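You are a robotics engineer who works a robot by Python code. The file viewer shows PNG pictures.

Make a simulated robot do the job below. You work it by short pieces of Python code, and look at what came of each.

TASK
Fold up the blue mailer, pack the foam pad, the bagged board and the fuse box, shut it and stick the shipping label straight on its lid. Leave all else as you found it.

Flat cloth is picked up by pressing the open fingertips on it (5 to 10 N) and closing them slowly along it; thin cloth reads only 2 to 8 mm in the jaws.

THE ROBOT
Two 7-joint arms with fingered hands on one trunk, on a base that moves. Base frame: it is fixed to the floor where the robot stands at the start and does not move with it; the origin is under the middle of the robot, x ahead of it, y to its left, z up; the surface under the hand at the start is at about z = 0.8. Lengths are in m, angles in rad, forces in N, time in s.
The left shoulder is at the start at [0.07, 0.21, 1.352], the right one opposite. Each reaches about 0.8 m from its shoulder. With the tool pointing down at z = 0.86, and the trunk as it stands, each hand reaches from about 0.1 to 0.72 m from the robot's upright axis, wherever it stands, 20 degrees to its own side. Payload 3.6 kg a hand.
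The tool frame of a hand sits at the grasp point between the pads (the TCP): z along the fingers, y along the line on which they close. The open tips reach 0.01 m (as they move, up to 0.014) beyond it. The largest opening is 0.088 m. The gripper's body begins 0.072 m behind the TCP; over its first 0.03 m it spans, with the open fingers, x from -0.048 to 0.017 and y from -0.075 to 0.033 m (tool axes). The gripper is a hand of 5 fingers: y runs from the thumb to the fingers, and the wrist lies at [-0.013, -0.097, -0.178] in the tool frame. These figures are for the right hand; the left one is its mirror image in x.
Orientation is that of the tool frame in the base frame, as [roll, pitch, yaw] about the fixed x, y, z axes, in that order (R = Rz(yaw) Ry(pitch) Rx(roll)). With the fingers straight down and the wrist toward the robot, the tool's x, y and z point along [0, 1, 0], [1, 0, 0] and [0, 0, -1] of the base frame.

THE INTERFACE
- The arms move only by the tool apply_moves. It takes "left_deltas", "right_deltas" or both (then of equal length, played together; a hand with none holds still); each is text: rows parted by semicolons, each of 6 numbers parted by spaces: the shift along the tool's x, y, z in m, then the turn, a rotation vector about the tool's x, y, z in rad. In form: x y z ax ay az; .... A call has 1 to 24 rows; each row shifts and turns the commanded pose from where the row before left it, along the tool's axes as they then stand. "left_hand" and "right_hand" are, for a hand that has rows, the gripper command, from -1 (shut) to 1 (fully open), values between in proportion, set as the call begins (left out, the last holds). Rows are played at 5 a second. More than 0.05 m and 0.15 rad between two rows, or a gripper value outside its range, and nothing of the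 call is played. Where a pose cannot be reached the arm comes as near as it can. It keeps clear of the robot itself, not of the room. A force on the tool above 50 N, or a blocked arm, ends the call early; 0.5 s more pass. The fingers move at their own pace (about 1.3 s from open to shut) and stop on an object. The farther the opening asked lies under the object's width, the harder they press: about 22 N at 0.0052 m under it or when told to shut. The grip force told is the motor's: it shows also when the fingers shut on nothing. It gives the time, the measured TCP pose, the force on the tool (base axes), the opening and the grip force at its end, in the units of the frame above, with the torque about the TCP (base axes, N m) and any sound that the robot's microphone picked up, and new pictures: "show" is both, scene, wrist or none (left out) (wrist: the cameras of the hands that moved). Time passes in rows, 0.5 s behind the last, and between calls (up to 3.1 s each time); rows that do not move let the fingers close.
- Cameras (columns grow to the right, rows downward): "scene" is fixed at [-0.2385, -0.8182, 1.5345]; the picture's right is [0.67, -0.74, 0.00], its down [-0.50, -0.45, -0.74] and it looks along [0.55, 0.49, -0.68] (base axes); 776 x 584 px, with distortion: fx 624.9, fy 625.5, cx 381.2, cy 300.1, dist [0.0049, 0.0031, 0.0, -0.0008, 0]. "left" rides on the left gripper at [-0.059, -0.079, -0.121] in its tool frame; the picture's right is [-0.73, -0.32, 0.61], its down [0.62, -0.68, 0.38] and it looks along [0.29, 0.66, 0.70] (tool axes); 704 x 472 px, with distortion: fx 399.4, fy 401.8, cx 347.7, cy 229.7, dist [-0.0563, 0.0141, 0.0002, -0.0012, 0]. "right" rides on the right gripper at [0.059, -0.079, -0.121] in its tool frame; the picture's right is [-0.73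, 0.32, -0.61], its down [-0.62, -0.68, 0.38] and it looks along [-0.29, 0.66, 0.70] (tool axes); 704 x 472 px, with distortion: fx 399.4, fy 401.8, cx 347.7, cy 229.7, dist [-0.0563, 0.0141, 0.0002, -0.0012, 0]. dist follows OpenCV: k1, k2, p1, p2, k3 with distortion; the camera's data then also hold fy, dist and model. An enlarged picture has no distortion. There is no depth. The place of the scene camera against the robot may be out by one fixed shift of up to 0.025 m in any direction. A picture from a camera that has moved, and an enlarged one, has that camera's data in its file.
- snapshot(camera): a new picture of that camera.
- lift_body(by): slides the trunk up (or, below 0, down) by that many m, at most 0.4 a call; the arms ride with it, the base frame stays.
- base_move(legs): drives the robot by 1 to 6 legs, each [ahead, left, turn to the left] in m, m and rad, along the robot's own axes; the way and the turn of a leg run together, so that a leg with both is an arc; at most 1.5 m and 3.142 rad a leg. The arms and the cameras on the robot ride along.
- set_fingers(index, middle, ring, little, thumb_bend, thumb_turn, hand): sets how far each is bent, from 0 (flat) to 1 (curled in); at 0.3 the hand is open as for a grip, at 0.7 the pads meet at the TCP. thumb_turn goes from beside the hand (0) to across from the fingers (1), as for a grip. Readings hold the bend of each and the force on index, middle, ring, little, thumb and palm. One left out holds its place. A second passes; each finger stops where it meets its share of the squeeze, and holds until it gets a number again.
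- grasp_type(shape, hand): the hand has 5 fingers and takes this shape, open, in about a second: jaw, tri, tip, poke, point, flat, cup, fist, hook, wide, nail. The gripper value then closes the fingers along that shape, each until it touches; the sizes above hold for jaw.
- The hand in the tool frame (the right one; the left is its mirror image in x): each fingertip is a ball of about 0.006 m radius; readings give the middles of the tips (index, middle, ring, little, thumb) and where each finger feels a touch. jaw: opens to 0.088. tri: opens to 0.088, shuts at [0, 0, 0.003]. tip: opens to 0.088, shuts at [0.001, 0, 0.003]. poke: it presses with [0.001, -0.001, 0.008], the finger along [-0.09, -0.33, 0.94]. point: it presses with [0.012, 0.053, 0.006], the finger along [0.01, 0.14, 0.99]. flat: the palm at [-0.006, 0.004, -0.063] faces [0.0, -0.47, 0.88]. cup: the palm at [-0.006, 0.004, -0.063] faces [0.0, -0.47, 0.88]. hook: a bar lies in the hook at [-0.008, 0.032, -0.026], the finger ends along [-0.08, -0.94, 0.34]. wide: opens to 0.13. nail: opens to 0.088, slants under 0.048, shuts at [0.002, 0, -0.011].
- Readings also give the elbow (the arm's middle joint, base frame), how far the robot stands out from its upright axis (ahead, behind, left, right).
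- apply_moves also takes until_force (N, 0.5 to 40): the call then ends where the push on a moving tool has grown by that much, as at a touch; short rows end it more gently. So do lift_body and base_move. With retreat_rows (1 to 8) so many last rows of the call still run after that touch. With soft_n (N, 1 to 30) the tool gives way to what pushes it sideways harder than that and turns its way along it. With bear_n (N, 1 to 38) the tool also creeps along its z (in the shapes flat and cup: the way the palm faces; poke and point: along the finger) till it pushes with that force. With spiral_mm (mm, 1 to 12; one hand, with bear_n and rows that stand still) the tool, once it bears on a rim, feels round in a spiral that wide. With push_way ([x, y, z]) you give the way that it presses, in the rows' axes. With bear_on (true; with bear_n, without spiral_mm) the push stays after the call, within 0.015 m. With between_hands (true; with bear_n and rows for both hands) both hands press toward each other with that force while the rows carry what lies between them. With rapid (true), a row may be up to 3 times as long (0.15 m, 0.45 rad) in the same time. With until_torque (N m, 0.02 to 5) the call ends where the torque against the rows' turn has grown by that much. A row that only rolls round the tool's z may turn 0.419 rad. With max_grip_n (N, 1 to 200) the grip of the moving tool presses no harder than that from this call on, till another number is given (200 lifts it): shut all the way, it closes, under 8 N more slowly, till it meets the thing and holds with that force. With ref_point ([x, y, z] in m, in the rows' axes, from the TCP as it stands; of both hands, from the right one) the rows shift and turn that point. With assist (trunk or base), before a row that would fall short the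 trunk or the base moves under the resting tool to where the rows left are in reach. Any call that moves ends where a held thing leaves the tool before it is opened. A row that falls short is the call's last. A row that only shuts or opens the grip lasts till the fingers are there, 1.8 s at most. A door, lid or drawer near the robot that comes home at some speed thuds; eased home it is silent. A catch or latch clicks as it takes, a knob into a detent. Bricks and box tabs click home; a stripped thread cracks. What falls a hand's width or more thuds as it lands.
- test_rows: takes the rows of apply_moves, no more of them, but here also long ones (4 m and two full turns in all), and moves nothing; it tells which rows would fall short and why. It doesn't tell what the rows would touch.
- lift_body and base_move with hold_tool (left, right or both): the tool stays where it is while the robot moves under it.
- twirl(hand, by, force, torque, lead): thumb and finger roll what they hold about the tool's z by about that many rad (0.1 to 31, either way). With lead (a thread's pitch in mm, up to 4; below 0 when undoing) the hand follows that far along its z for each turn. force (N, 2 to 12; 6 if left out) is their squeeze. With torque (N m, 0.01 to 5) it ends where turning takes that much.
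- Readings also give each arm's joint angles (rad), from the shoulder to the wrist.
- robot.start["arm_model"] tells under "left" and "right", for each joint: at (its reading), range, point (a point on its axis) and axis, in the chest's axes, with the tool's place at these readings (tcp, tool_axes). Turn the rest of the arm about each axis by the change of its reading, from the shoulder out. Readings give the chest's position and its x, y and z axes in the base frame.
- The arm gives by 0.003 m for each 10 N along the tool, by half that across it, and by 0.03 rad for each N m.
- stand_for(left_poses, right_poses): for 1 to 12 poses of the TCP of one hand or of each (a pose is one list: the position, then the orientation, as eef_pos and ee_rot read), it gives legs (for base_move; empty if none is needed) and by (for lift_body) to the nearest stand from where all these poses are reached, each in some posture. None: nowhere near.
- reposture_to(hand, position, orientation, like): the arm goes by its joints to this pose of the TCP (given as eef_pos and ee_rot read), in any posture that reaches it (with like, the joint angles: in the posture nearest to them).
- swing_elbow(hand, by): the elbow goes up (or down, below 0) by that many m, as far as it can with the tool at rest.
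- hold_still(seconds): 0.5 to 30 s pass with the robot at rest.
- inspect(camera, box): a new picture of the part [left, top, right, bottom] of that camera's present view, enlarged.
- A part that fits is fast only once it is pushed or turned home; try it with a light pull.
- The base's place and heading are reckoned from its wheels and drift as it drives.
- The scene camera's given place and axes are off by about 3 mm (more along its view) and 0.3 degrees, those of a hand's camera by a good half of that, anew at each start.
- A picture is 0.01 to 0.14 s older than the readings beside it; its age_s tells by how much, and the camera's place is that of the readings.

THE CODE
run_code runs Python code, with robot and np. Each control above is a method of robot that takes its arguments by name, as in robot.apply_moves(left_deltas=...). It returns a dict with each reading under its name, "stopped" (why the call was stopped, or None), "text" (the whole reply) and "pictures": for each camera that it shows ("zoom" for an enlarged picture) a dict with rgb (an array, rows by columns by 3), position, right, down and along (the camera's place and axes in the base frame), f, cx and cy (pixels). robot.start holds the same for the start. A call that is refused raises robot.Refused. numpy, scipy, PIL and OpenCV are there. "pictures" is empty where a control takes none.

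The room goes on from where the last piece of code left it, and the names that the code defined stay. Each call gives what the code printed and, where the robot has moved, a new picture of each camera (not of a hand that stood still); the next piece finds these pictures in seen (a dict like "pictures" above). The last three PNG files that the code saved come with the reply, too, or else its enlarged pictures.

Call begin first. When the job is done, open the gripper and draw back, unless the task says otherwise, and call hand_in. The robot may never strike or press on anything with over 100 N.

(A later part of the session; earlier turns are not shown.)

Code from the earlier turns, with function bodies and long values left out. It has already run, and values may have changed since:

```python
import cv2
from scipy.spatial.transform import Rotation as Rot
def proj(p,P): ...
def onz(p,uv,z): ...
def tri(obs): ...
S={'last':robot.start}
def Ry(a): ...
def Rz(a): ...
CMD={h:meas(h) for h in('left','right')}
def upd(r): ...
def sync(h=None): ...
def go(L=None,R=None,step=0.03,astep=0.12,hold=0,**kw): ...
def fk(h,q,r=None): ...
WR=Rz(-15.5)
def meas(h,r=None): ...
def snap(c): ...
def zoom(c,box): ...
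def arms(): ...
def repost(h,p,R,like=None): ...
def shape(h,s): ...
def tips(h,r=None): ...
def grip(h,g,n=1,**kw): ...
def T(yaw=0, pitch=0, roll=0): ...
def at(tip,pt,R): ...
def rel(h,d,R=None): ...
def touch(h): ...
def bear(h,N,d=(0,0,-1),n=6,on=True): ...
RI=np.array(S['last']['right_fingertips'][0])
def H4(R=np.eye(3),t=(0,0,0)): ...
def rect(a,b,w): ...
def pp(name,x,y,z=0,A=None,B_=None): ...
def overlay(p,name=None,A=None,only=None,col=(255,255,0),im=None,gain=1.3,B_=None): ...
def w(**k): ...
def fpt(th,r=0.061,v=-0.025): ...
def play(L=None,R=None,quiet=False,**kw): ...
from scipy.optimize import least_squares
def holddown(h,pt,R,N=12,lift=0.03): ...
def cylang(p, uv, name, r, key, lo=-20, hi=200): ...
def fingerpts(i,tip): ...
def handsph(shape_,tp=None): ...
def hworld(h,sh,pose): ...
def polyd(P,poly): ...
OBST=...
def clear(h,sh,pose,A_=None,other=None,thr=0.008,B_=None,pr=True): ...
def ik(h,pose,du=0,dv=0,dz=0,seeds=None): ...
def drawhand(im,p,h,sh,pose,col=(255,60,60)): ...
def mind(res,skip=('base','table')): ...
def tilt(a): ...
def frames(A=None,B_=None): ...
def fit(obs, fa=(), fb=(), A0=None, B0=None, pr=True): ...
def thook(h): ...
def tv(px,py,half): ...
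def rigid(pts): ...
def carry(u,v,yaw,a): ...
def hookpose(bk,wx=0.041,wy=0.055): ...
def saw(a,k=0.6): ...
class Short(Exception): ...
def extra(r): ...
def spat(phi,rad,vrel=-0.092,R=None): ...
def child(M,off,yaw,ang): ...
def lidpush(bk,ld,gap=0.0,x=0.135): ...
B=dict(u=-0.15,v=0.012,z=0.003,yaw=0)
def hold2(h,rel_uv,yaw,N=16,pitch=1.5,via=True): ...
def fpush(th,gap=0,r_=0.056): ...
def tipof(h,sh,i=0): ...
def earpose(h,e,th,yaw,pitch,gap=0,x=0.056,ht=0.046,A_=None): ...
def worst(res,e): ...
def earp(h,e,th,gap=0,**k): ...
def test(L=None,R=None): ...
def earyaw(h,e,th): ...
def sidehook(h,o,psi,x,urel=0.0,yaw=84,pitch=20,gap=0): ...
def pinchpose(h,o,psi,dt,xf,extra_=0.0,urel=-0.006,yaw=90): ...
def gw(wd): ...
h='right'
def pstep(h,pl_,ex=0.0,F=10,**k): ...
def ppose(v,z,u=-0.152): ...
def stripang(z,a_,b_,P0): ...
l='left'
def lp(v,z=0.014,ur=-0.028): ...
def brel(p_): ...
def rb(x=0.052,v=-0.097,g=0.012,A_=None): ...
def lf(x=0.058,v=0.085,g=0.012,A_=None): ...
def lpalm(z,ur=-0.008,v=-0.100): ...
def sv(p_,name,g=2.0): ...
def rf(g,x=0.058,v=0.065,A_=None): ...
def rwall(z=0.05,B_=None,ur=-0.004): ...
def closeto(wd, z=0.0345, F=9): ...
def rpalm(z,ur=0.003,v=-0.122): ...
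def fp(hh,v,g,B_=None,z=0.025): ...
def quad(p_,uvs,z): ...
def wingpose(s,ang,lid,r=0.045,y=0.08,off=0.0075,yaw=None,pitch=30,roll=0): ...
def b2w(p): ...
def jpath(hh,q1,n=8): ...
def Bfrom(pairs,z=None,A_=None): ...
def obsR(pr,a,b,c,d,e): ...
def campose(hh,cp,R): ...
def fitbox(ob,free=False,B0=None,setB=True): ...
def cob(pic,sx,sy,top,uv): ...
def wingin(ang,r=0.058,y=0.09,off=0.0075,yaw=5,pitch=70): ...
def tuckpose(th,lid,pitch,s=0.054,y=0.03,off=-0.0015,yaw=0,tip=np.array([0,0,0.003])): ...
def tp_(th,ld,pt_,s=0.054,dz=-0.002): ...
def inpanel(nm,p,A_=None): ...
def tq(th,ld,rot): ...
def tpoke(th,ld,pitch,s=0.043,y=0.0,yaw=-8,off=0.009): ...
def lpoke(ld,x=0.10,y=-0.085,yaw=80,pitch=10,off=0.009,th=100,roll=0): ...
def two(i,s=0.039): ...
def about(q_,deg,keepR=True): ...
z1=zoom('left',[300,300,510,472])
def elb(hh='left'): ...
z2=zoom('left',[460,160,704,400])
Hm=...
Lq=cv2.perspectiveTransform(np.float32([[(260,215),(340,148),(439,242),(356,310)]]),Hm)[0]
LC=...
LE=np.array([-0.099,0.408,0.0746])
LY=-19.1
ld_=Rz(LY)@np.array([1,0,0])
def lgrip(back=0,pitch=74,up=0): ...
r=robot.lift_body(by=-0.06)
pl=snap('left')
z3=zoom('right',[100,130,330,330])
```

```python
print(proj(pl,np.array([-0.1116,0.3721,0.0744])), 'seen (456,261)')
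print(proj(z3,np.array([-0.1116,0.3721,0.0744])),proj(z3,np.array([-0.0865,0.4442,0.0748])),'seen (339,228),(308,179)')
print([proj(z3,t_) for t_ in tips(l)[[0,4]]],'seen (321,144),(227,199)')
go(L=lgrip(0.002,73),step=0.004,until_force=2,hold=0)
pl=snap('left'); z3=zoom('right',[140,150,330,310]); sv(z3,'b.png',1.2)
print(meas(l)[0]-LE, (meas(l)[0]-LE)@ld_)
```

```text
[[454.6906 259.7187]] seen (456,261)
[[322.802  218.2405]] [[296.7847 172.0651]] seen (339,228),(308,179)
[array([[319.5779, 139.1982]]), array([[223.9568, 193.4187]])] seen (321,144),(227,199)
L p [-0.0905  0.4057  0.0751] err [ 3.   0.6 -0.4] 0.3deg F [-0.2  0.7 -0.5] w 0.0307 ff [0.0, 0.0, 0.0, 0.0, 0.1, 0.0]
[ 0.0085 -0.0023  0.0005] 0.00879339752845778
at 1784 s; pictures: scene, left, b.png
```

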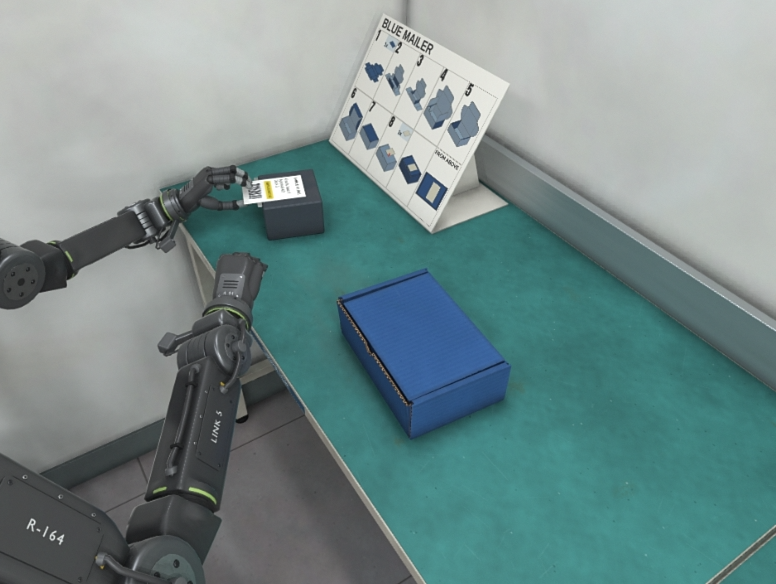

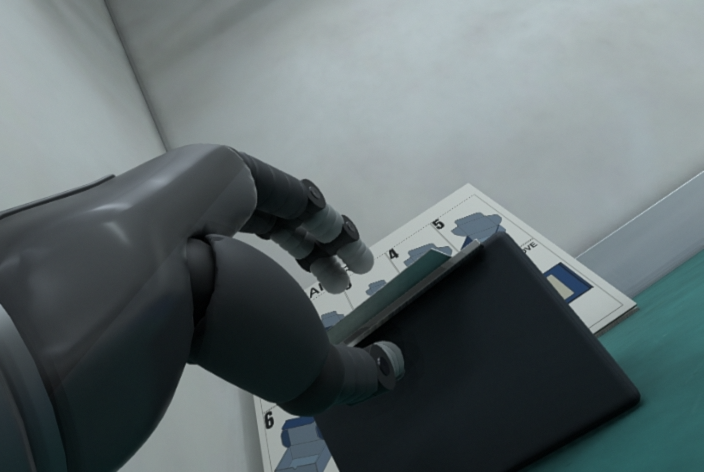

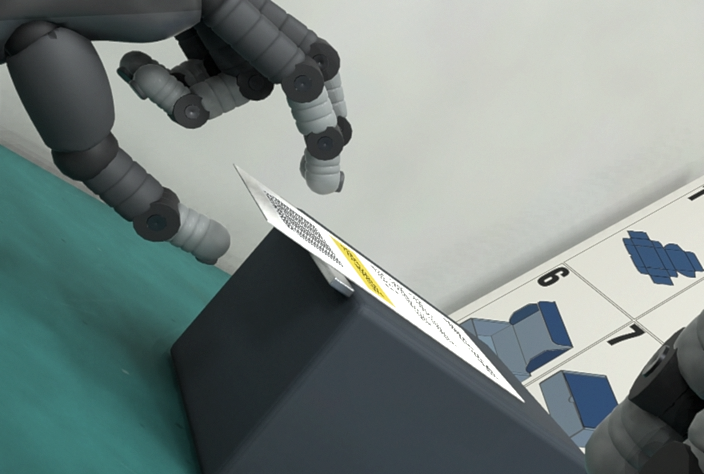

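```python
grip(l,-1,4,max_grip_n=10)
print(S['last'].get('left_touch'), S['last']['left_fingertips'])
pl=snap('left'); z3=zoom('right',[140,150,330,310]); sv(z3,'b.png',1.2)
```

```text
L p [-0.0904  0.4052  0.0755] err [3.2 0.1 0. ] 0.2deg F [ 0.6 -0.6  1.7] w 0.0002 ff [6.8, 3.1, 0.0, 0.0, 7.9, 0.0]
[[-0.0056, 0.0002, 0.005], [0.0065, 0.0004, 0.004], None, None, [0.0, -0.0018, 0.0012]] [[-0.0058, 0.0052, 0.0039], [0.0069, 0.0048, 0.0014], [0.0216, -0.006, -0.0512], [0.0303, -0.0072, -0.0555], [-0.0005, -0.0047, 0.0017]]
at 1787 s; pictures: scene, left, b.png
```

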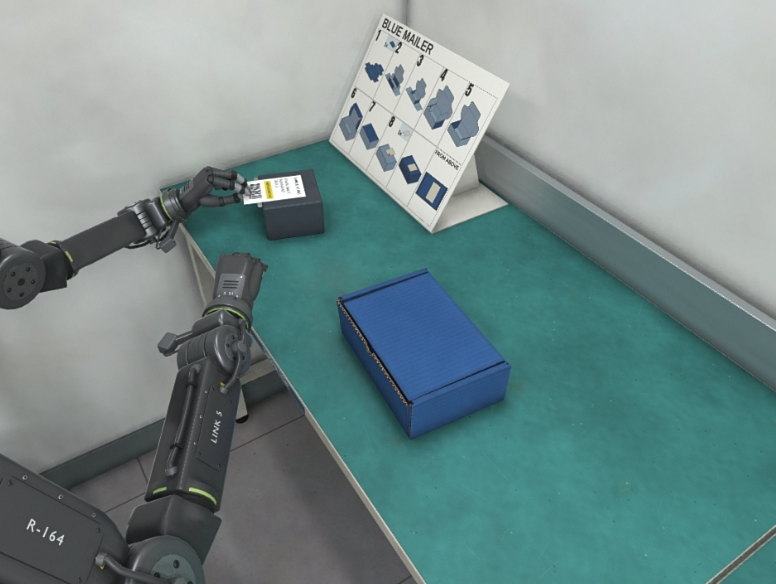

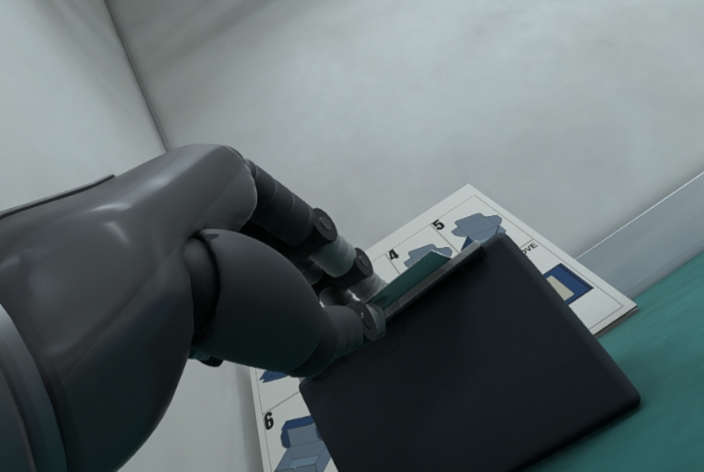

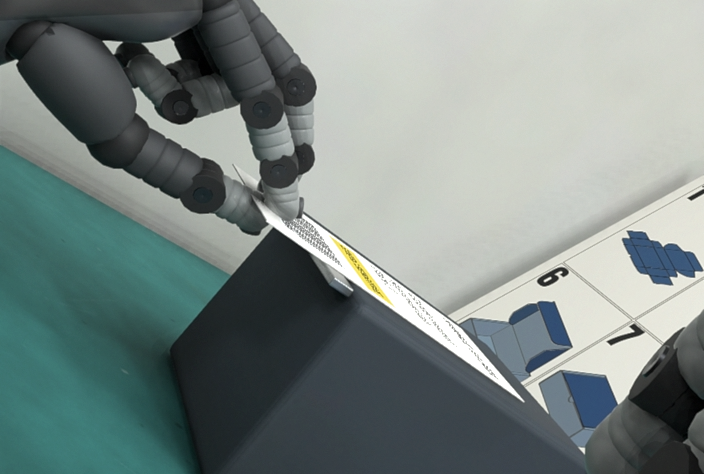

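```python
S['holding']=True
go(L=rel(l,-0.012*ld_+np.array([0,0,0.004])),step=0.002,until_force=5,hold=0)
print(S['last'].get('left_touch'))
pl=snap('left'); z3=zoom('right',[140,150,330,310]); sv(z3,'b.png',1.2)
```

```text
STOP: stopped in row 4 (left hand): the force on the tool changed by as much as was asked; the commanded pose now li
L p [-0.0946  0.4074  0.0772] err [0. 0. 0.] 0.0deg F [-0.4  0.1  0.8] w 0.0002 ff [7.0, 2.2, 0.0, 0.1, 8.3, 0.1]
[[-0.0079, 0.0008, 0.0056], [0.0067, 0.0, 0.0032], None, None, [-0.0005, -0.0008, 0.0011]]
at 1788 s; pictures: scene, b.png
```

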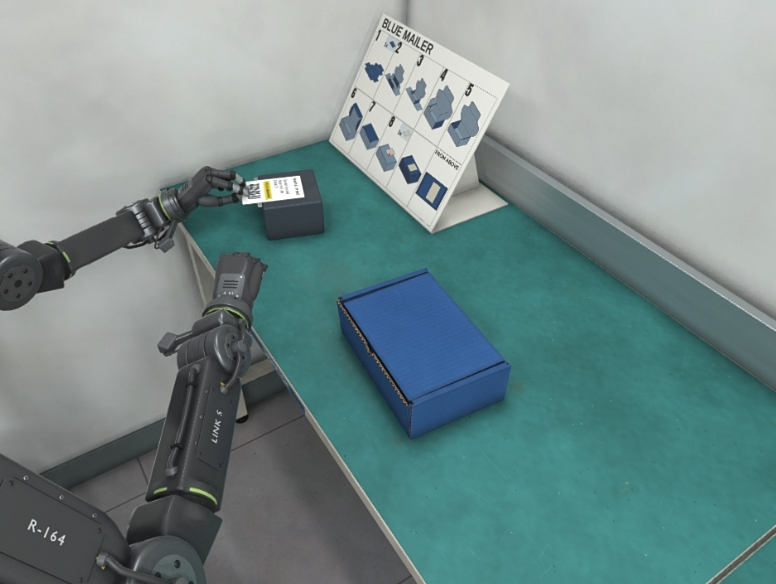

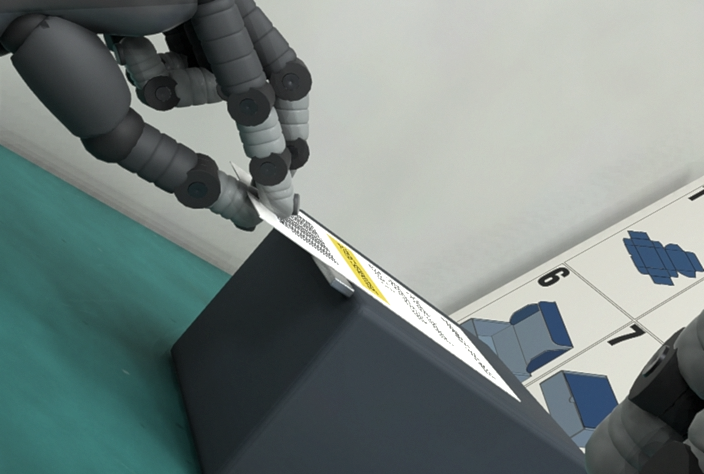

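```python
go(L=rel(l,-0.004*ld_+np.array([0,0,0.014])),step=0.003,until_force=4,hold=0)
print(S['last'].get('left_touch'))
pl=snap('left'); z3=zoom('right',[140,150,330,310]); sv(z3,'b.png',1.2)
```

```text
L p [-0.098   0.4068  0.0889] err [ 0.4 -1.9 -2.3] 0.1deg F [ 0.2 -0.8  0.8] w 0.0002 ff [4.8, 3.1, 0.0, 0.0, 7.9, 0.0]
[[-0.0084, -0.0007, 0.0038], [0.0068, 0.0, 0.0027], None, None, [-0.001, -0.0012, 0.0013]]
at 1790 s; pictures: scene, left, b.png
```

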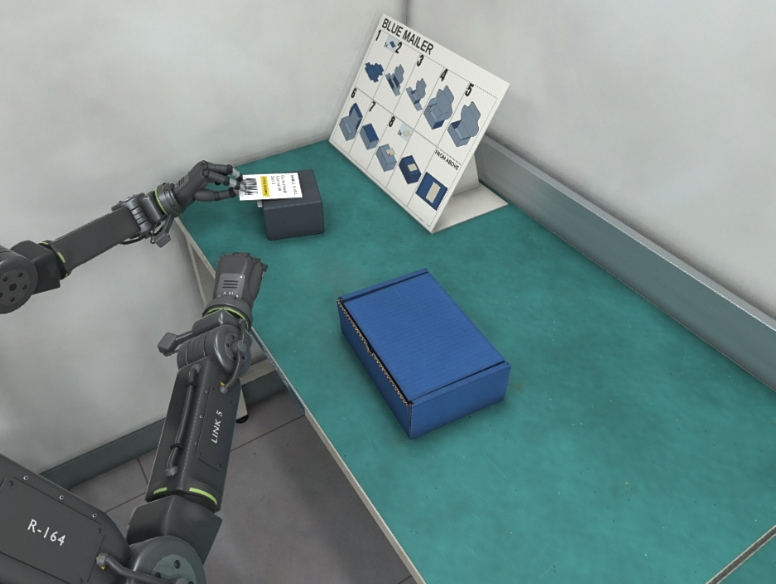

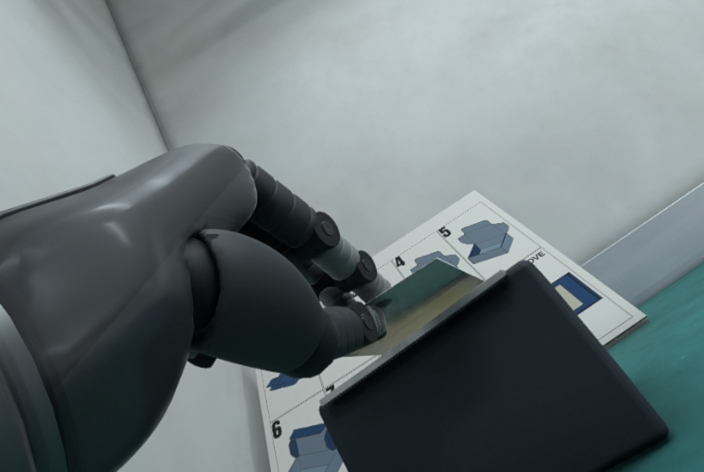

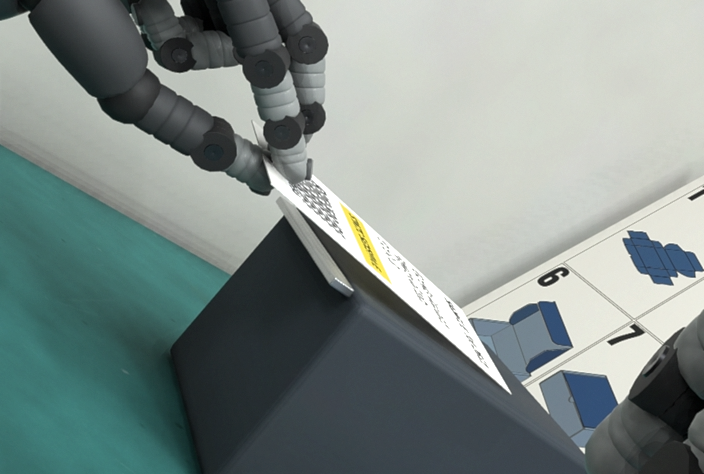

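```python
go(L=rel(l,-0.006*ld_+np.array([0,0,0.025])),step=0.004,until_force=4)
go(L=rel(l,np.array([0,0,0.035])),step=0.006,hold=3)
print(S['last'].get('left_touch'), elb())
pl=snap('left'); z3=zoom('right',[130,60,350,280]); sv(z3,'b.png',1.2)
```

```text
L p [-0.1023  0.4098  0.1159] err [ 1.7 -0.9 -0.3] 0.1deg F [0.5 0.2 0.1] w 0.0003 ff [4.9, 3.6, 0.1, 0.0, 8.5, 0.1]
L p [-0.1044  0.4093  0.1503] err [-0.3 -1.4 -0.9] 0.3deg F [ 0.3  0.2 -0.1] w 0.0002 ff [4.3, 3.4, 0.1, 0.0, 7.6, 0.0]
[[-0.0079, -0.0012, 0.003], [0.0083, 0.0017, 0.002], None, None, [-0.0016, 0.0001, 0.0025]] [-0.5436  0.3414  0.1182]
at 1794 s; pictures: scene, left, b.png
```

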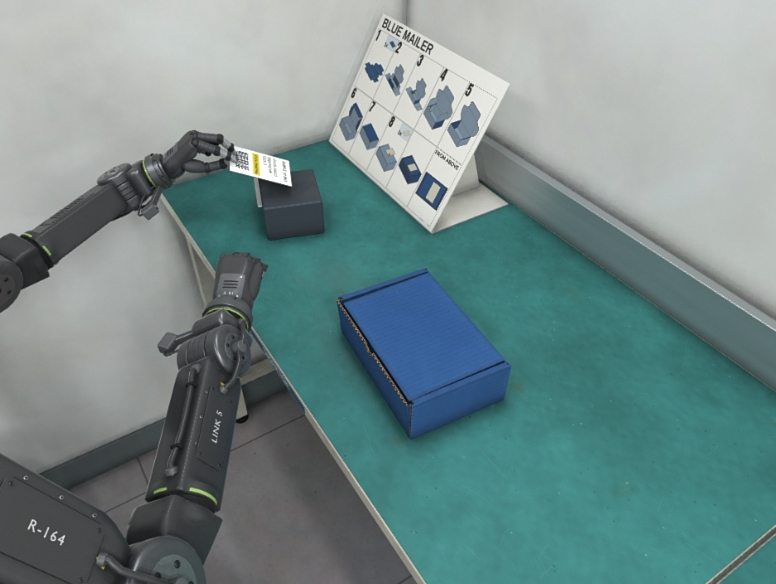

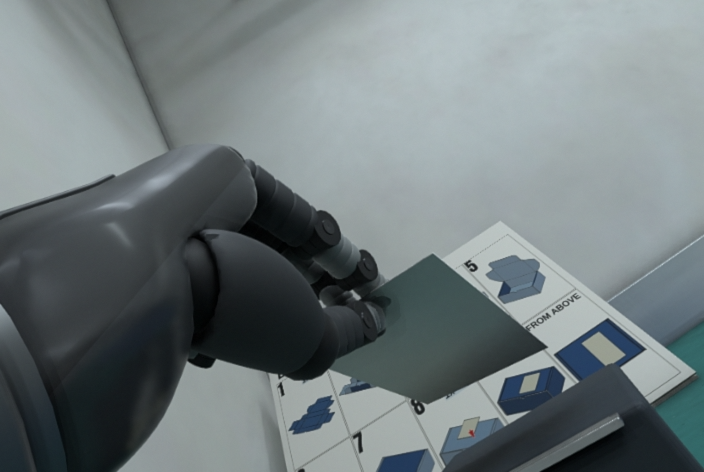

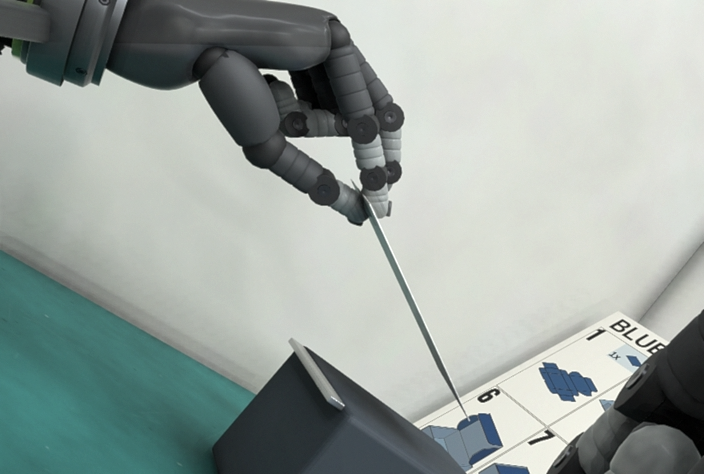

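```python
zl=zoom('left',[310,235,560,415]); sv(zl,'a.png',1.6)
zs=zoom('scene',[205,120,315,205]); sv(zs,'b.png',1.0)
```

```text
at 1794 s; pictures: a.png, b.png
```

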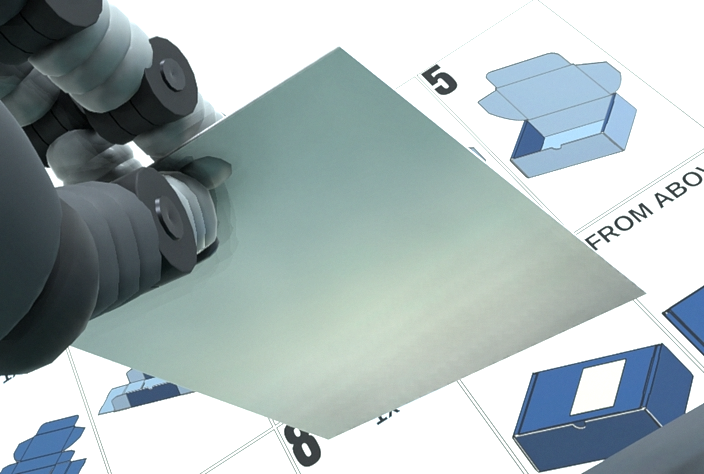

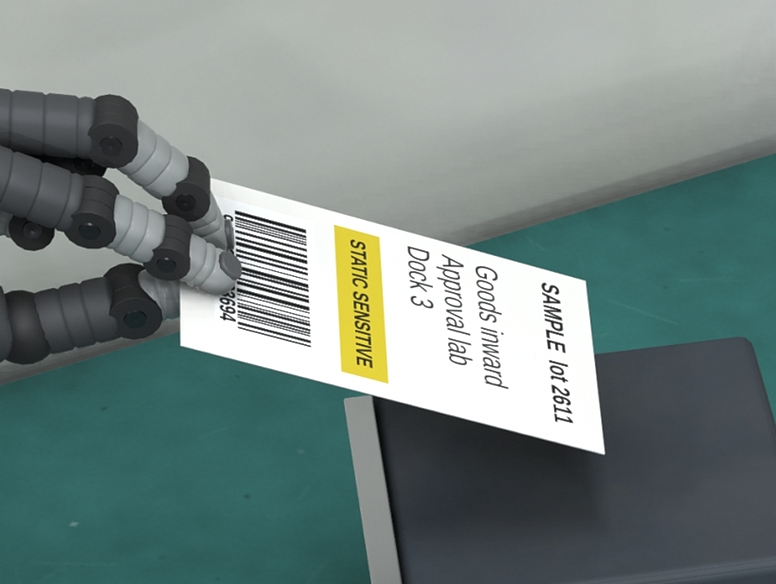

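```python
LW,LLn=0.0762,0.114
LCN={'nR':(-1,-1),'fR':(1,-1),'fL':(1,1),'nL':(-1,1)}
def lcorner(c,Rl_,k): return c+Rl_@np.array([LCN[k][0]*LLn/2,LCN[k][1]*LW/2,0])
def fitlabel(pts,edges=(),c0=None,R0=None,wpin=None,shift=None):
    def unpack(x): return c0+x[:3], Rot.from_rotvec(x[3:6]).as_matrix()@R0
    def f(x):
        c,R=unpack(x); out=[]
        for pic,k,uv,wt in pts:
            d=x[6:9] if (shift is not None and pic is shift) else 0
            out+=list((np.array(proj(pic,lcorner(c,R,k)+d)).ravel()[:2]-uv)*wt)
        for pic,(k1,k2),uv,wt in edges:
            a=np.array(proj(pic,lcorner(c,R,k1))).ravel()[:2]; b=np.array(proj(pic,lcorner(c,R,k2))).ravel()[:2]
            t=(b-a)/np.linalg.norm(b-a); out.append((t[0]*(uv[1]-a[1])-t[1]*(uv[0]-a[0]))*wt)
        if wpin is not None: out.append(R[:,2]@(wpin-c)*1000)
        out+=list(x[6:9]*400)
        return out
    r_=least_squares(f,np.zeros(9),x_scale=[.01]*3+[.1]*3+[.01]*3); print('res',np.round(r_.fun,1),'shift',np.round(r_.x[6:],4))
    return unpack(r_.x)
def ypr(R): return np.round(Rot.from_matrix(R).as_euler('ZYX',degrees=True),2)
pm_,Rm_=meas(l)
R0=Rz(LY)@Ry(22); c0=pm_+R0@np.array([0.05,0,0])
cL,RL_=fitlabel([(zl,'nR',(339,47),1),(zl,'fR',(645,294),1),(zl,'fL',(329,439),1),(zs,'nR',(181,346),.5),(zs,'fR',(605,454),.5),(zs,'fL',(586,280),.5)],
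   [(zl,('nL','fL'),(72,347),1),(zl,('nL','nR'),(228,114),1),(zs,('nL','fL'),(212,179),.5)],c0,R0,wpin=pm_+Rm_@np.array([0,0,0.003]),shift=zs)
print(cL,ypr(RL_),'pinch in label',RL_.T@(pm_+Rm_@np.array([0,0,0.003])-cL))
LH=(Rm_.T@(cL-pm_),Rm_.T@RL_); print(LH)
```

```text
res [-0.8 -0.9  0.9 -0.7 -1.6  0.4  0.3 -1.3  0.3  0.3 -0.9  1.   0.9 -2.   0.5  1.2  0.8 -0.7 -0.2] shift [ 0.002  -0.0017 -0.0006]
[-0.0605  0.3953  0.1285] [-19.71  24.66   7.12] pinch in label [-0.048  -0.0015  0.0012]
(array([ 0.0008, -0.0072,  0.0505]), array([[-0.0173,  0.9918, -0.1263],
       [-0.1298,  0.123 ,  0.9839],
       [ 0.9914,  0.0334,  0.1266]]))
at 1794 s; pictures: none, as the robot has not moved
```

```python
ZL=0.0775
def handfor(cl,Rlab):
    R=Rlab@LH[1].T; return (cl-R@LH[0],R)
def labelat(tilt,up=0,dx=0,dy=0,dyaw=0):
    Rlab=Rz(B['yaw']+dyaw)@Ry(tilt)
    far=pp('base',0.0003+LLn/2+dx,-0.0196+dy,0); far[2]=ZL+up
    return far-Rlab@np.array([LLn/2,0,0]),Rlab
for tl in (25,21,18,15):
    q_=handfor(*labelat(tl)); print(tl,np.round(q_[0],3),np.round(q_[1][:,2],2),end=' '); clear(l,'shut',q_,thr=0.02)
q_=handfor(*labelat(20))
for dz in (0.01,0.02,0.025): print(dz,end=' '); clear(l,'shut',(q_[0]-[0.005,0,dz],q_[1]),thr=0.02)
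pin_=pp('base',0.042,-0.0196,0); pin_[2]=ZL+0.009; qr=at(RI,pin_,T(70,12))
for du,dv,dz in ((0.09,-0.21,0.0),(0.09,-0.25,0.03),(0.06,-0.25,0.0),(0.12,-0.21,0.05)):
    print(du,dv,dz,ik(l,q_,du,dv,dz),ik(h,qr,du,dv,dz))
```

```text
25 [-0.068 -0.084  0.124] [ 0.95 -0.   -0.3 ] left shut | 
21 [-0.071 -0.084  0.117] [ 0.97 -0.   -0.24] left shut | F/thumb2:18 F/thumb1:19 lid/thumb2:19 tuck/thumb2:20
18 [-0.073 -0.084  0.112] [ 0.98 -0.   -0.19] left shut | F/thumb2:11 lid/thumb2:12 F/thumb1:13 tuck/thumb2:13 lid/thumb3:15 tuck/thumb1:16 lid/thumb1:17 tuck/thumb3:18 F/thumb3:18
15 [-0.074 -0.084  0.106] [ 0.99 -0.01 -0.13] left shut | F/thumb2:5 lid/thumb2:5 tuck/thumb2:6 lid/thumb3:9 F/thumb1:9 tuck/thumb3:12 F/thumb3:12 tuck/thumb1:12 lid/thumb1:13 table/wrist:18 table/flange:19
0.01 left shut | F/thumb2:7 lid/thumb2:8 tuck/thumb2:9 lid/thumb3:9 F/thumb3:11 tuck/thumb3:11 F/thumb1:14 tuck/thumb1:17 lid/thumb1:18
0.02 left shut | F/thumb2:-3 lid/thumb2:-2 tuck/thumb2:-1 lid/thumb3:-1 tuck/thumb3:2 F/thumb3:3 F/thumb1:11 tuck/thumb1:14 lid/thumb1:16 lid/ring3:16 lid/middle3:16 lid/index3:18
0.025 left shut | lid/thumb2:-7 F/thumb2:-7 tuck/thumb2:-6 lid/thumb3:-6 tuck/thumb3:-2 F/thumb3:0 lid/ring3:11 F/thumb1:11 lid/middle3:11 lid/index3:13 lid/little3:13 tuck/thumb1:14
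0.09 -0.21 0.0 (np.float64(0.0), array([-0.16,  0.  , -0.41,  1.67,  0.69,  0.65, -0.72]), array([-0.53,  0.03,  0.1 ])) (np.float64(0.0), array([ 1.04,  0.18, -1.17,  1.06,  1.44, -0.8 , -0.63]), array([-0.24, -0.4 ,  0.26]))
0.09 -0.25 0.03 (np.float64(0.0), array([-0.21, -0.37,  0.11,  1.59,  2.72, -0.65, -2.94]), array([-0.54, -0.1 ,  0.15])) (np.float64(0.0), array([ 0.99,  0.01, -1.08,  0.86,  1.36, -0.78, -0.73]), array([-0.25, -0.39,  0.28]))
0.06 -0.25 0.0 (np.float64(0.0), array([-0.14, -0.37,  0.1 ,  1.63,  2.7 , -0.54, -2.93]), array([-0.55, -0.11,  0.12])) (np.float64(0.0), array([ 1.05, -0.11, -0.88,  0.66,  1.3 , -0.89, -0.86]), array([-0.27, -0.36,  0.27]))
0.12 -0.21 0.05 (np.float64(0.0), array([-0.2 ,  0.04, -0.45,  1.54,  0.62,  0.82, -0.61]), array([-0.51,  0.04,  0.15])) (np.float64(0.0), array([ 0.92,  0.2 , -1.17,  1.13,  1.35, -0.73, -0.61]), array([-0.23, -0.41,  0.28]))
at 1794 s; pictures: none, as the robot has not moved
```

```python
Rc=handfor(*labelat(20))[1]
wl=[(np.array([-0.14,0.38,0.185]),CMD[l][1]),(np.array([-0.21,0.20,0.19]),Rc)]
wr=[(np.array([-0.22,-0.02,0.16]),T(45,45)),(np.array([-0.22,-0.16,0.17]),T(35,40))]
test(L=wl,R=wr)
go(R=wr,step=0.03)
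go(L=wl,step=0.015,astep=0.05); arms()
r=robot.base_move(legs=[[0.0,-0.21,0],[0.10,0,0]]); upd(r); extra(r); sync()
r=robot.lift_body(by=0.02); upd(r); extra(r); sync()
arms(); print(meas(l)[0],meas(h)[0],S['last']['left_finger forces'])
```

```text
TEST: left hand would fall short: row 2 (row 2: the arm would meet the robot's body; short by 0.031 m and 0.07 rad; another posture of the arm reaches the last pose; with assist the robot looks for a place from which the rows are in reach) | left fingertips at the last pose, as now bent (base frame): [[0.156, -0.141, 0.992], [0.158, -0.126, 0.992], [0.106, -0.098, 0.995], [0.104, -0.087, 0.994], [0.153,
R p [-0.2224 -0.1607  0.1678] err [-2.4 -0.7 -2.2] 0.2deg F [-0.6  0.4  0.3] w 0.0 ff [0.0, 0.1, 0.0, 0.1, 0.1, 0.0]
  >> left hand out of reach, approached as far as the arm can: row 15 (row 15: the arm would meet the robot's body; short by 0.012 m and 0.017 rad)
L p [-0.1942  0.2372  0.1876] err [0. 0. 0.] 0.0deg F [-0.9  0.7 -0.1] w 0.0002 ff [4.5, 3.2, 0.0, 0.1, 7.7, 0.0]
R p [-0.2209 -0.1607  0.1678] err [0. 0. 0.] 0.0deg F [0.5 0.  0. ] w 0.0 ff [0.1, 0.1, 0.0, 0.0, 0.0, 0.0]
Traceback (most recent call last):
  File "code300", line 6, in <module>
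    go(L=wl,step=0.015,astep=0.05); arms()
    ~~^^^^^^^^^^^^^^^^^^^^^^^^^^^^
  File "code3", line 78, in go
    return play(PL if L is not None else None,PR if R is not None else None,**kw)
  File "code31", line 21, in play
    extra(r);i+=24
    ~~~~~^^^
  File "code61", line 7, in extra
    sync();brief(r);raise Short('fell short')
                    ^^^^^^^^^^^^^^^^^^^^^^^^^
Short: fell short
at 1801 s; pictures: scene, right, left
```

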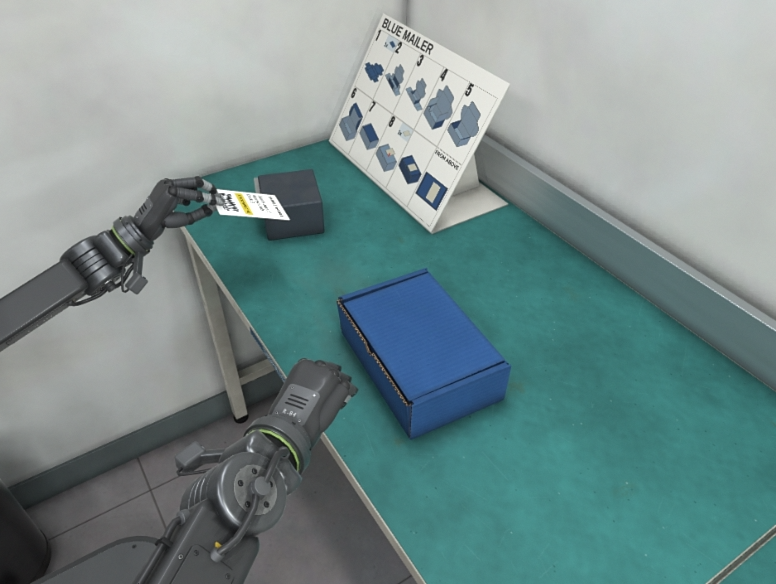

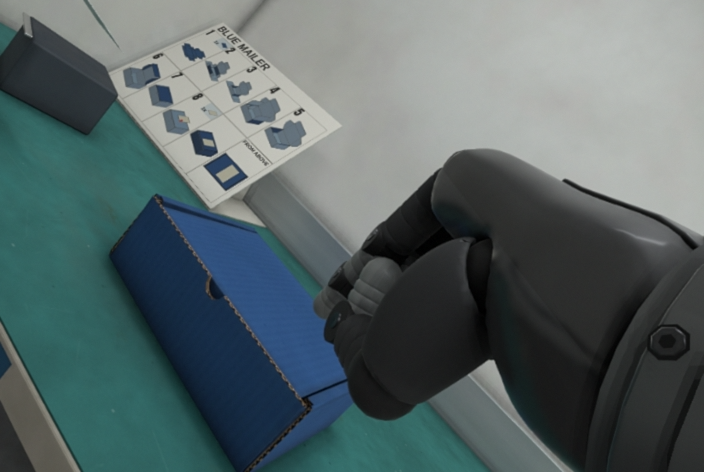

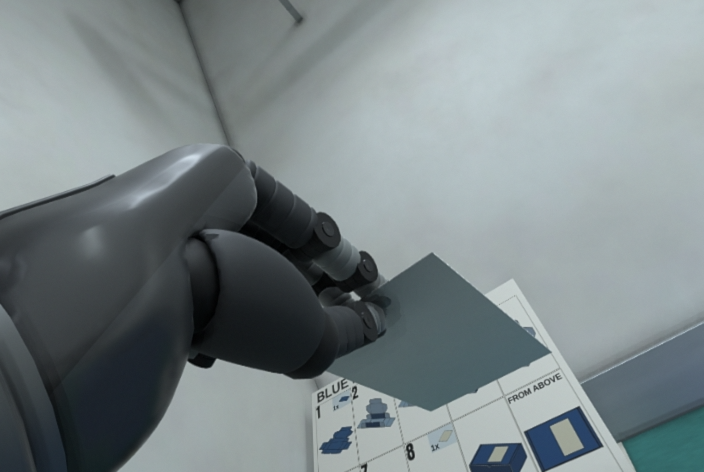

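```python
arms()
r=robot.base_move(legs=[[0.0,-0.25,0],[0.09,0,0]]); upd(r); extra(r); sync()
r=robot.lift_body(by=0.02); upd(r); extra(r); sync()
r=robot.swing_elbow(hand='left',by=0.05); upd(r); extra(r); sync()
arms(); print(meas(l)[0],meas(h)[0],S['last']['left_finger forces'])
test(L=[handfor(*labelat(20,0.04)),handfor(*labelat(20,0.0))])
```

```text
left q [-0.344, -0.183, 0.138, 2.112, 2.279, -0.332, -2.246] elbowW [-0.6719  0.1973  0.1131]
right q [-0.248, 1.216, -0.218, 2.279, 0.161, -0.173, 0.857] elbowW [-0.5965 -0.4575  0.2931]
chestW [-0.669   0.0401  0.4068] base [-0.3313, -0.1614, -0.269]
  >> left hand out of reach, approached as far as the arm can: row 1
L p [-0.1026 -0.0122  0.2076] err [0. 0. 0.] 0.0deg F [-0.3  0.8  0.6] w 0.0002 ff [4.2, 3.6, 0.1, 0.0, 7.8, 0.0]
R p [-0.1301 -0.4127  0.1883] err [0. 0. 0.] 0.0deg F [-0.3 -0.5 -0.2] w 0.0 ff [0.1, 0.0, 0.1, 0.0, 0.0, 0.0]
Traceback (most recent call last):
  File "code301", line 4, in <module>
    r=robot.swing_elbow(hand='left',by=0.05); upd(r); extra(r); sync()
                                                      ~~~~~^^^
  File "code61", line 7, in extra
    sync();brief(r);raise Short('fell short')
                    ^^^^^^^^^^^^^^^^^^^^^^^^^
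Short: fell short
at 1805 s; pictures: scene, right, left
```

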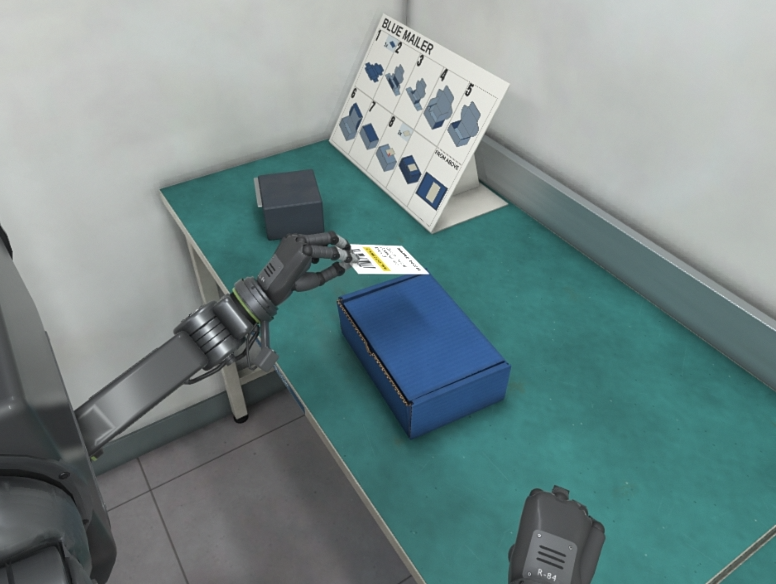

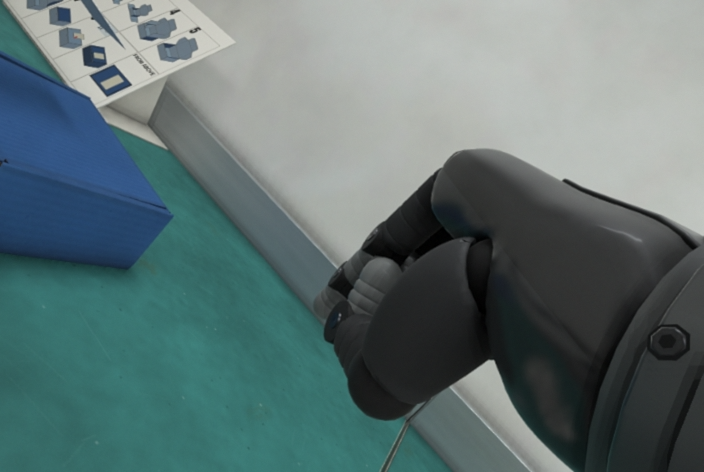

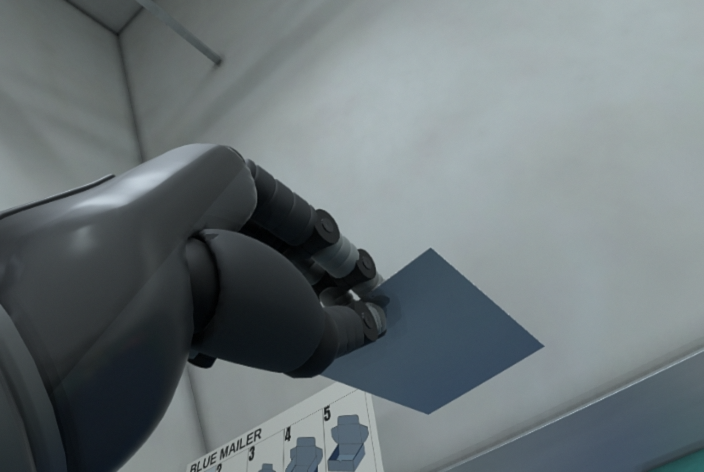

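```python
arms()
test(L=[handfor(*labelat(20,0.04)),handfor(*labelat(20,0.0))])
q_=handfor(*labelat(20,0.0))
for sd in (S['last']['left_joint angles'],[-0.3,0.3,-0.2,1.8,1.0,0.5,-0.8]):
    for dv in (0,-0.05,-0.1): print(dv,ik(l,q_,0,dv,0,seeds=[sd]), ik(h,qr,0,dv,0)[0])
```

```text
left q [-0.344, -0.185, 0.138, 2.115, 2.272, -0.33, -2.239] elbowW [-0.5852 -0.0491  0.1319]
right q [-0.248, 1.218, -0.216, 2.281, 0.166, -0.173, 0.853] elbowW [-0.5076 -0.7054  0.3099]
chestW [-0.5777 -0.2108  0.4256] base [-0.3131, -0.4288, -0.264]
  TEST: left hand would fall short: row 1, 2 (row 1: the arm would meet the robot's body; short by 0.046 m and 0.035 rad; another posture of the arm reaches the last pose; with assist the robot looks for a place from which the rows are in reach) | left fingertips at the last pose, as now bent (base frame): [[0.213, -0.449, 0.918], [0.216, -0.435, 0.918], [0.164, -0.407, 0.921], [0.161, -0.396, 0.92], [0.2
0 (np.float64(0.0), array([-0.23, -0.37,  0.1 ,  1.65,  2.71, -0.61, -2.93]), array([-0.55, -0.11,  0.14])) 0.0
-0.05 (np.float64(0.0), array([-0.2 , -0.37,  0.26,  1.68,  2.5 , -0.63, -2.65]), array([-0.54, -0.15,  0.14])) 0.0
-0.1 (np.float64(0.0), array([-0.14, -0.35,  0.41,  1.69,  2.33, -0.68, -2.43]), array([-0.53, -0.19,  0.13])) 0.042
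0 (np.float64(0.0), array([-0.17,  0.08, -0.35,  1.65,  0.66,  0.67, -0.59]), array([-0.54,  0.02,  0.12])) 0.0
-0.05 (np.float64(0.0), array([-0.2 ,  0.16, -0.26,  1.68,  0.65,  0.63, -0.48]), array([-0.54, -0.01,  0.12])) 0.0
-0.1 (np.float64(0.0), array([-0.21,  0.23, -0.17,  1.69,  0.62,  0.61, -0.34]), array([-0.55, -0.03,  0.13])) 0.042
at 1805 s; pictures: scene
```

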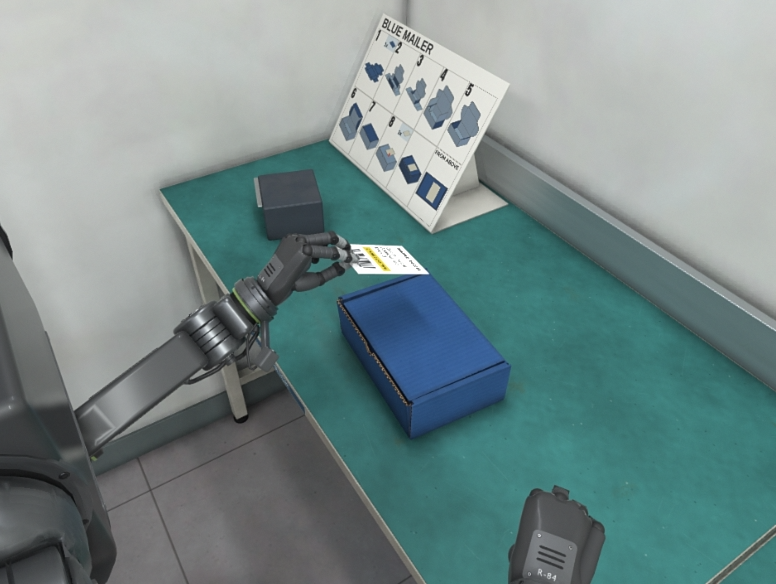

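```python
q_=(np.array([-0.10,0.0,0.21]),CMD[l][1])
e_,qq,el=ik(l,q_,seeds=[[-0.3,0.2,-0.1,2.0,0.8,0.4,-0.7]]); print(e_,qq,el)
q0_=np.array(S['last']['left_joint angles'])
for t_ in np.linspace(0,1,7):
    p_,R_,pts_,ax_=fk(l,q0_+(qq-q0_)*t_); pw_=b2w(p_); Rw_=WR.T@R_
    c_=pw_+Rw_@LH[0]; print(round(t_,2),np.round(pw_,3),'label min z',round(min(lcorner(c_,Rw_@LH[1],k)[2] for k in LCN),3),'elbow',np.round(b2w(pts_[3]),3))
```

```text
0.0 [-0.34  0.16 -0.04  2.11  0.47  0.24 -0.27] [-0.58  0.05  0.13]
0.0 [-0.105 -0.01   0.208] label min z 0.168 elbow [-0.586 -0.051  0.131]
0.17 [-0.099 -0.014  0.185] label min z 0.134 elbow [-0.586 -0.034  0.129]
0.33 [-0.096 -0.009  0.17 ] label min z 0.113 elbow [-0.586 -0.018  0.127]
0.5 [-0.093  0.001  0.167] label min z 0.107 elbow [-0.586 -0.001  0.127]
0.67 [-0.093  0.009  0.174] label min z 0.118 elbow [-0.586  0.016  0.127]
0.83 [-0.095  0.01   0.191] label min z 0.142 elbow [-0.586  0.033  0.128]
1.0 [-0.1   -0.     0.211] label min z 0.171 elbow [-0.585  0.049  0.13 ]
at 1805 s; pictures: none, as the robot has not moved
```

```python
r=robot.lift_body(by=0.04); upd(r); extra(r); sync()
q_=(np.array([-0.10,0.0,0.25]),CMD[l][1])
repost(l,q_[0],q_[1],like=[-0.34,0.22,-0.1,2.11,0.55,0.28,-0.35]); arms()
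print(S['last']['left_finger forces'])
test(L=[handfor(*labelat(20,0.04)),handfor(*labelat(20,0.0))])
```

```text
Traceback (most recent call last):
  File "code304", line 3, in <module>
    repost(l,q_[0],q_[1],like=[-0.34,0.22,-0.1,2.11,0.55,0.28,-0.35]); arms()
    ~~~~~~^^^^^^^^^^^^^^^^^^^^^^^^^^^^^^^^^^^^^^^^^^^^^^^^^^^^^^^^^^^
  File "code9", line 33, in repost
    r=upd(robot.reposture_to(hand=h,position=[float(x) for x in pb],orientation=[float(x) for x in R2eul(Rb)],**kw));extra(r)
          ~~~~~~~~~~~~~~~~~~^^^^^^^^^^^^^^^^^^^^^^^^^^^^^^^^^^^^^^^^^^^^^^^^^^^^^^^^^^^^^^^^^^^^^^^^^^^^^^^^^^^^^^^
Refused: it found no way there; nothing moved
at 1807 s; pictures: scene, right, left
```

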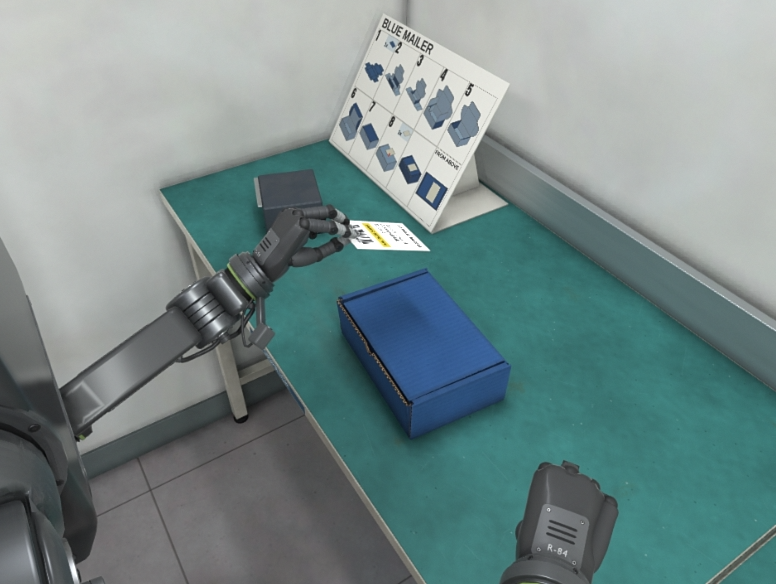

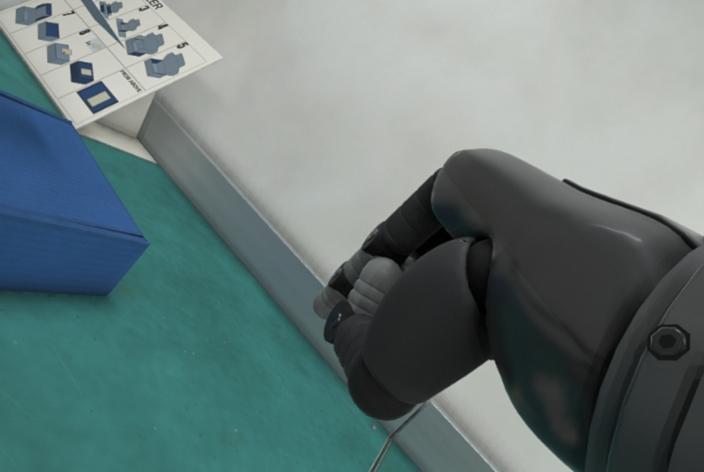

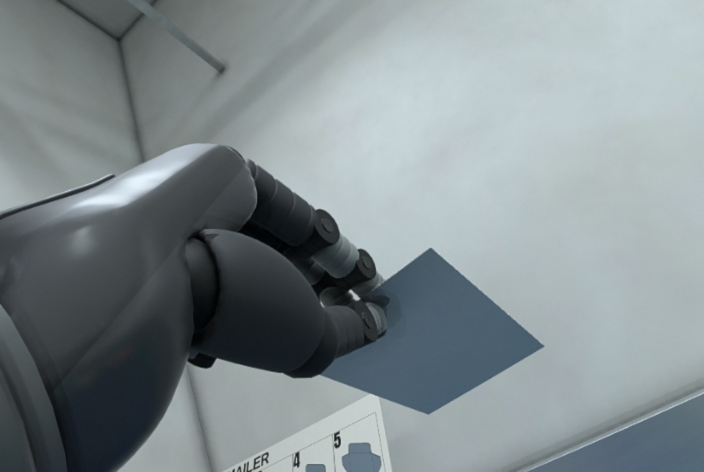

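```python
go(L=(np.array([-0.08,0.09,0.25]),CMD[l][1]),step=0.015); arms()
q_=(np.array([-0.08,0.07,0.25]),CMD[l][1])
e_,qq,el=ik(l,q_,seeds=[[-0.3,0.4,-0.1,2.0,0.8,0.4,-0.5]]); print(e_,qq,el)
q0_=np.array(S['last']['left_joint angles'])
for t_ in np.linspace(0,1,5):
    p_,R_,pts_,ax_=fk(l,q0_+(qq-q0_)*t_); pw_=b2w(p_); Rw_=WR.T@R_
    c_=pw_+Rw_@LH[0]; print(round(t_,2),np.round(pw_,3),'label min z',round(min(lcorner(c_,Rw_@LH[1],k)[2] for k in LCN),3),'elbow',np.round(b2w(pts_[3]),3))
try:
    repost(l,q_[0],q_[1],like=[float(x_) for x_ in qq]); arms()
except robot.Refused as e: print(e)
test(L=[handfor(*labelat(20,0.04)),handfor(*labelat(20,0.0))])
```

```text
L p [-0.0802  0.0904  0.2502] err [-0.2  0.4  0.2] 0.1deg F [ 0.1 -0.9 -0.3] w 0.0002 ff [4.2, 3.5, 0.0, 0.0, 7.9, 0.1]
left q [-0.248, 0.103, 0.286, 1.991, 2.491, -0.311, -2.154] elbowW [-0.5602  0.0432  0.1657]
right q [-0.248, 1.215, -0.218, 2.278, 0.173, -0.171, 0.845] elbowW [-0.5066 -0.7043  0.3516]
chestW [-0.5785 -0.2104  0.4659] base [-0.3131, -0.4288, -0.264]
0.0 [-0.29  0.32  0.07  2.01  0.49  0.26 -0.09] [-0.57  0.1   0.18]
0.0 [-0.083  0.092  0.25 ] label min z 0.21 elbow [-0.56   0.042  0.164]
0.25 [-0.074  0.087  0.216] label min z 0.16 elbow [-0.562  0.057  0.167]
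0.5 [-0.071  0.095  0.206] label min z 0.145 elbow [-0.564  0.072  0.17 ]
0.75 [-0.073  0.095  0.221] label min z 0.168 elbow [-0.566  0.086  0.174]
1.0 [-0.081  0.069  0.248] label min z 0.207 elbow [-0.568  0.101  0.179]
it found no way there; nothing moved
  TEST: left hand would fall short: row 1, 2 (row 1: the arm would meet the robot's body; short by 0.059 m and 0.017 rad; another posture of the arm reaches the last pose; with assist the robot looks for a place from which the rows are in reach) | left fingertips at the last pose, as now bent (base frame): [[0.214, -0.45, 0.918], [0.216, -0.436, 0.918], [0.164, -0.407, 0.921], [0.162, -0.397, 0.92], [0.21
at 1809 s; pictures: scene, left
```

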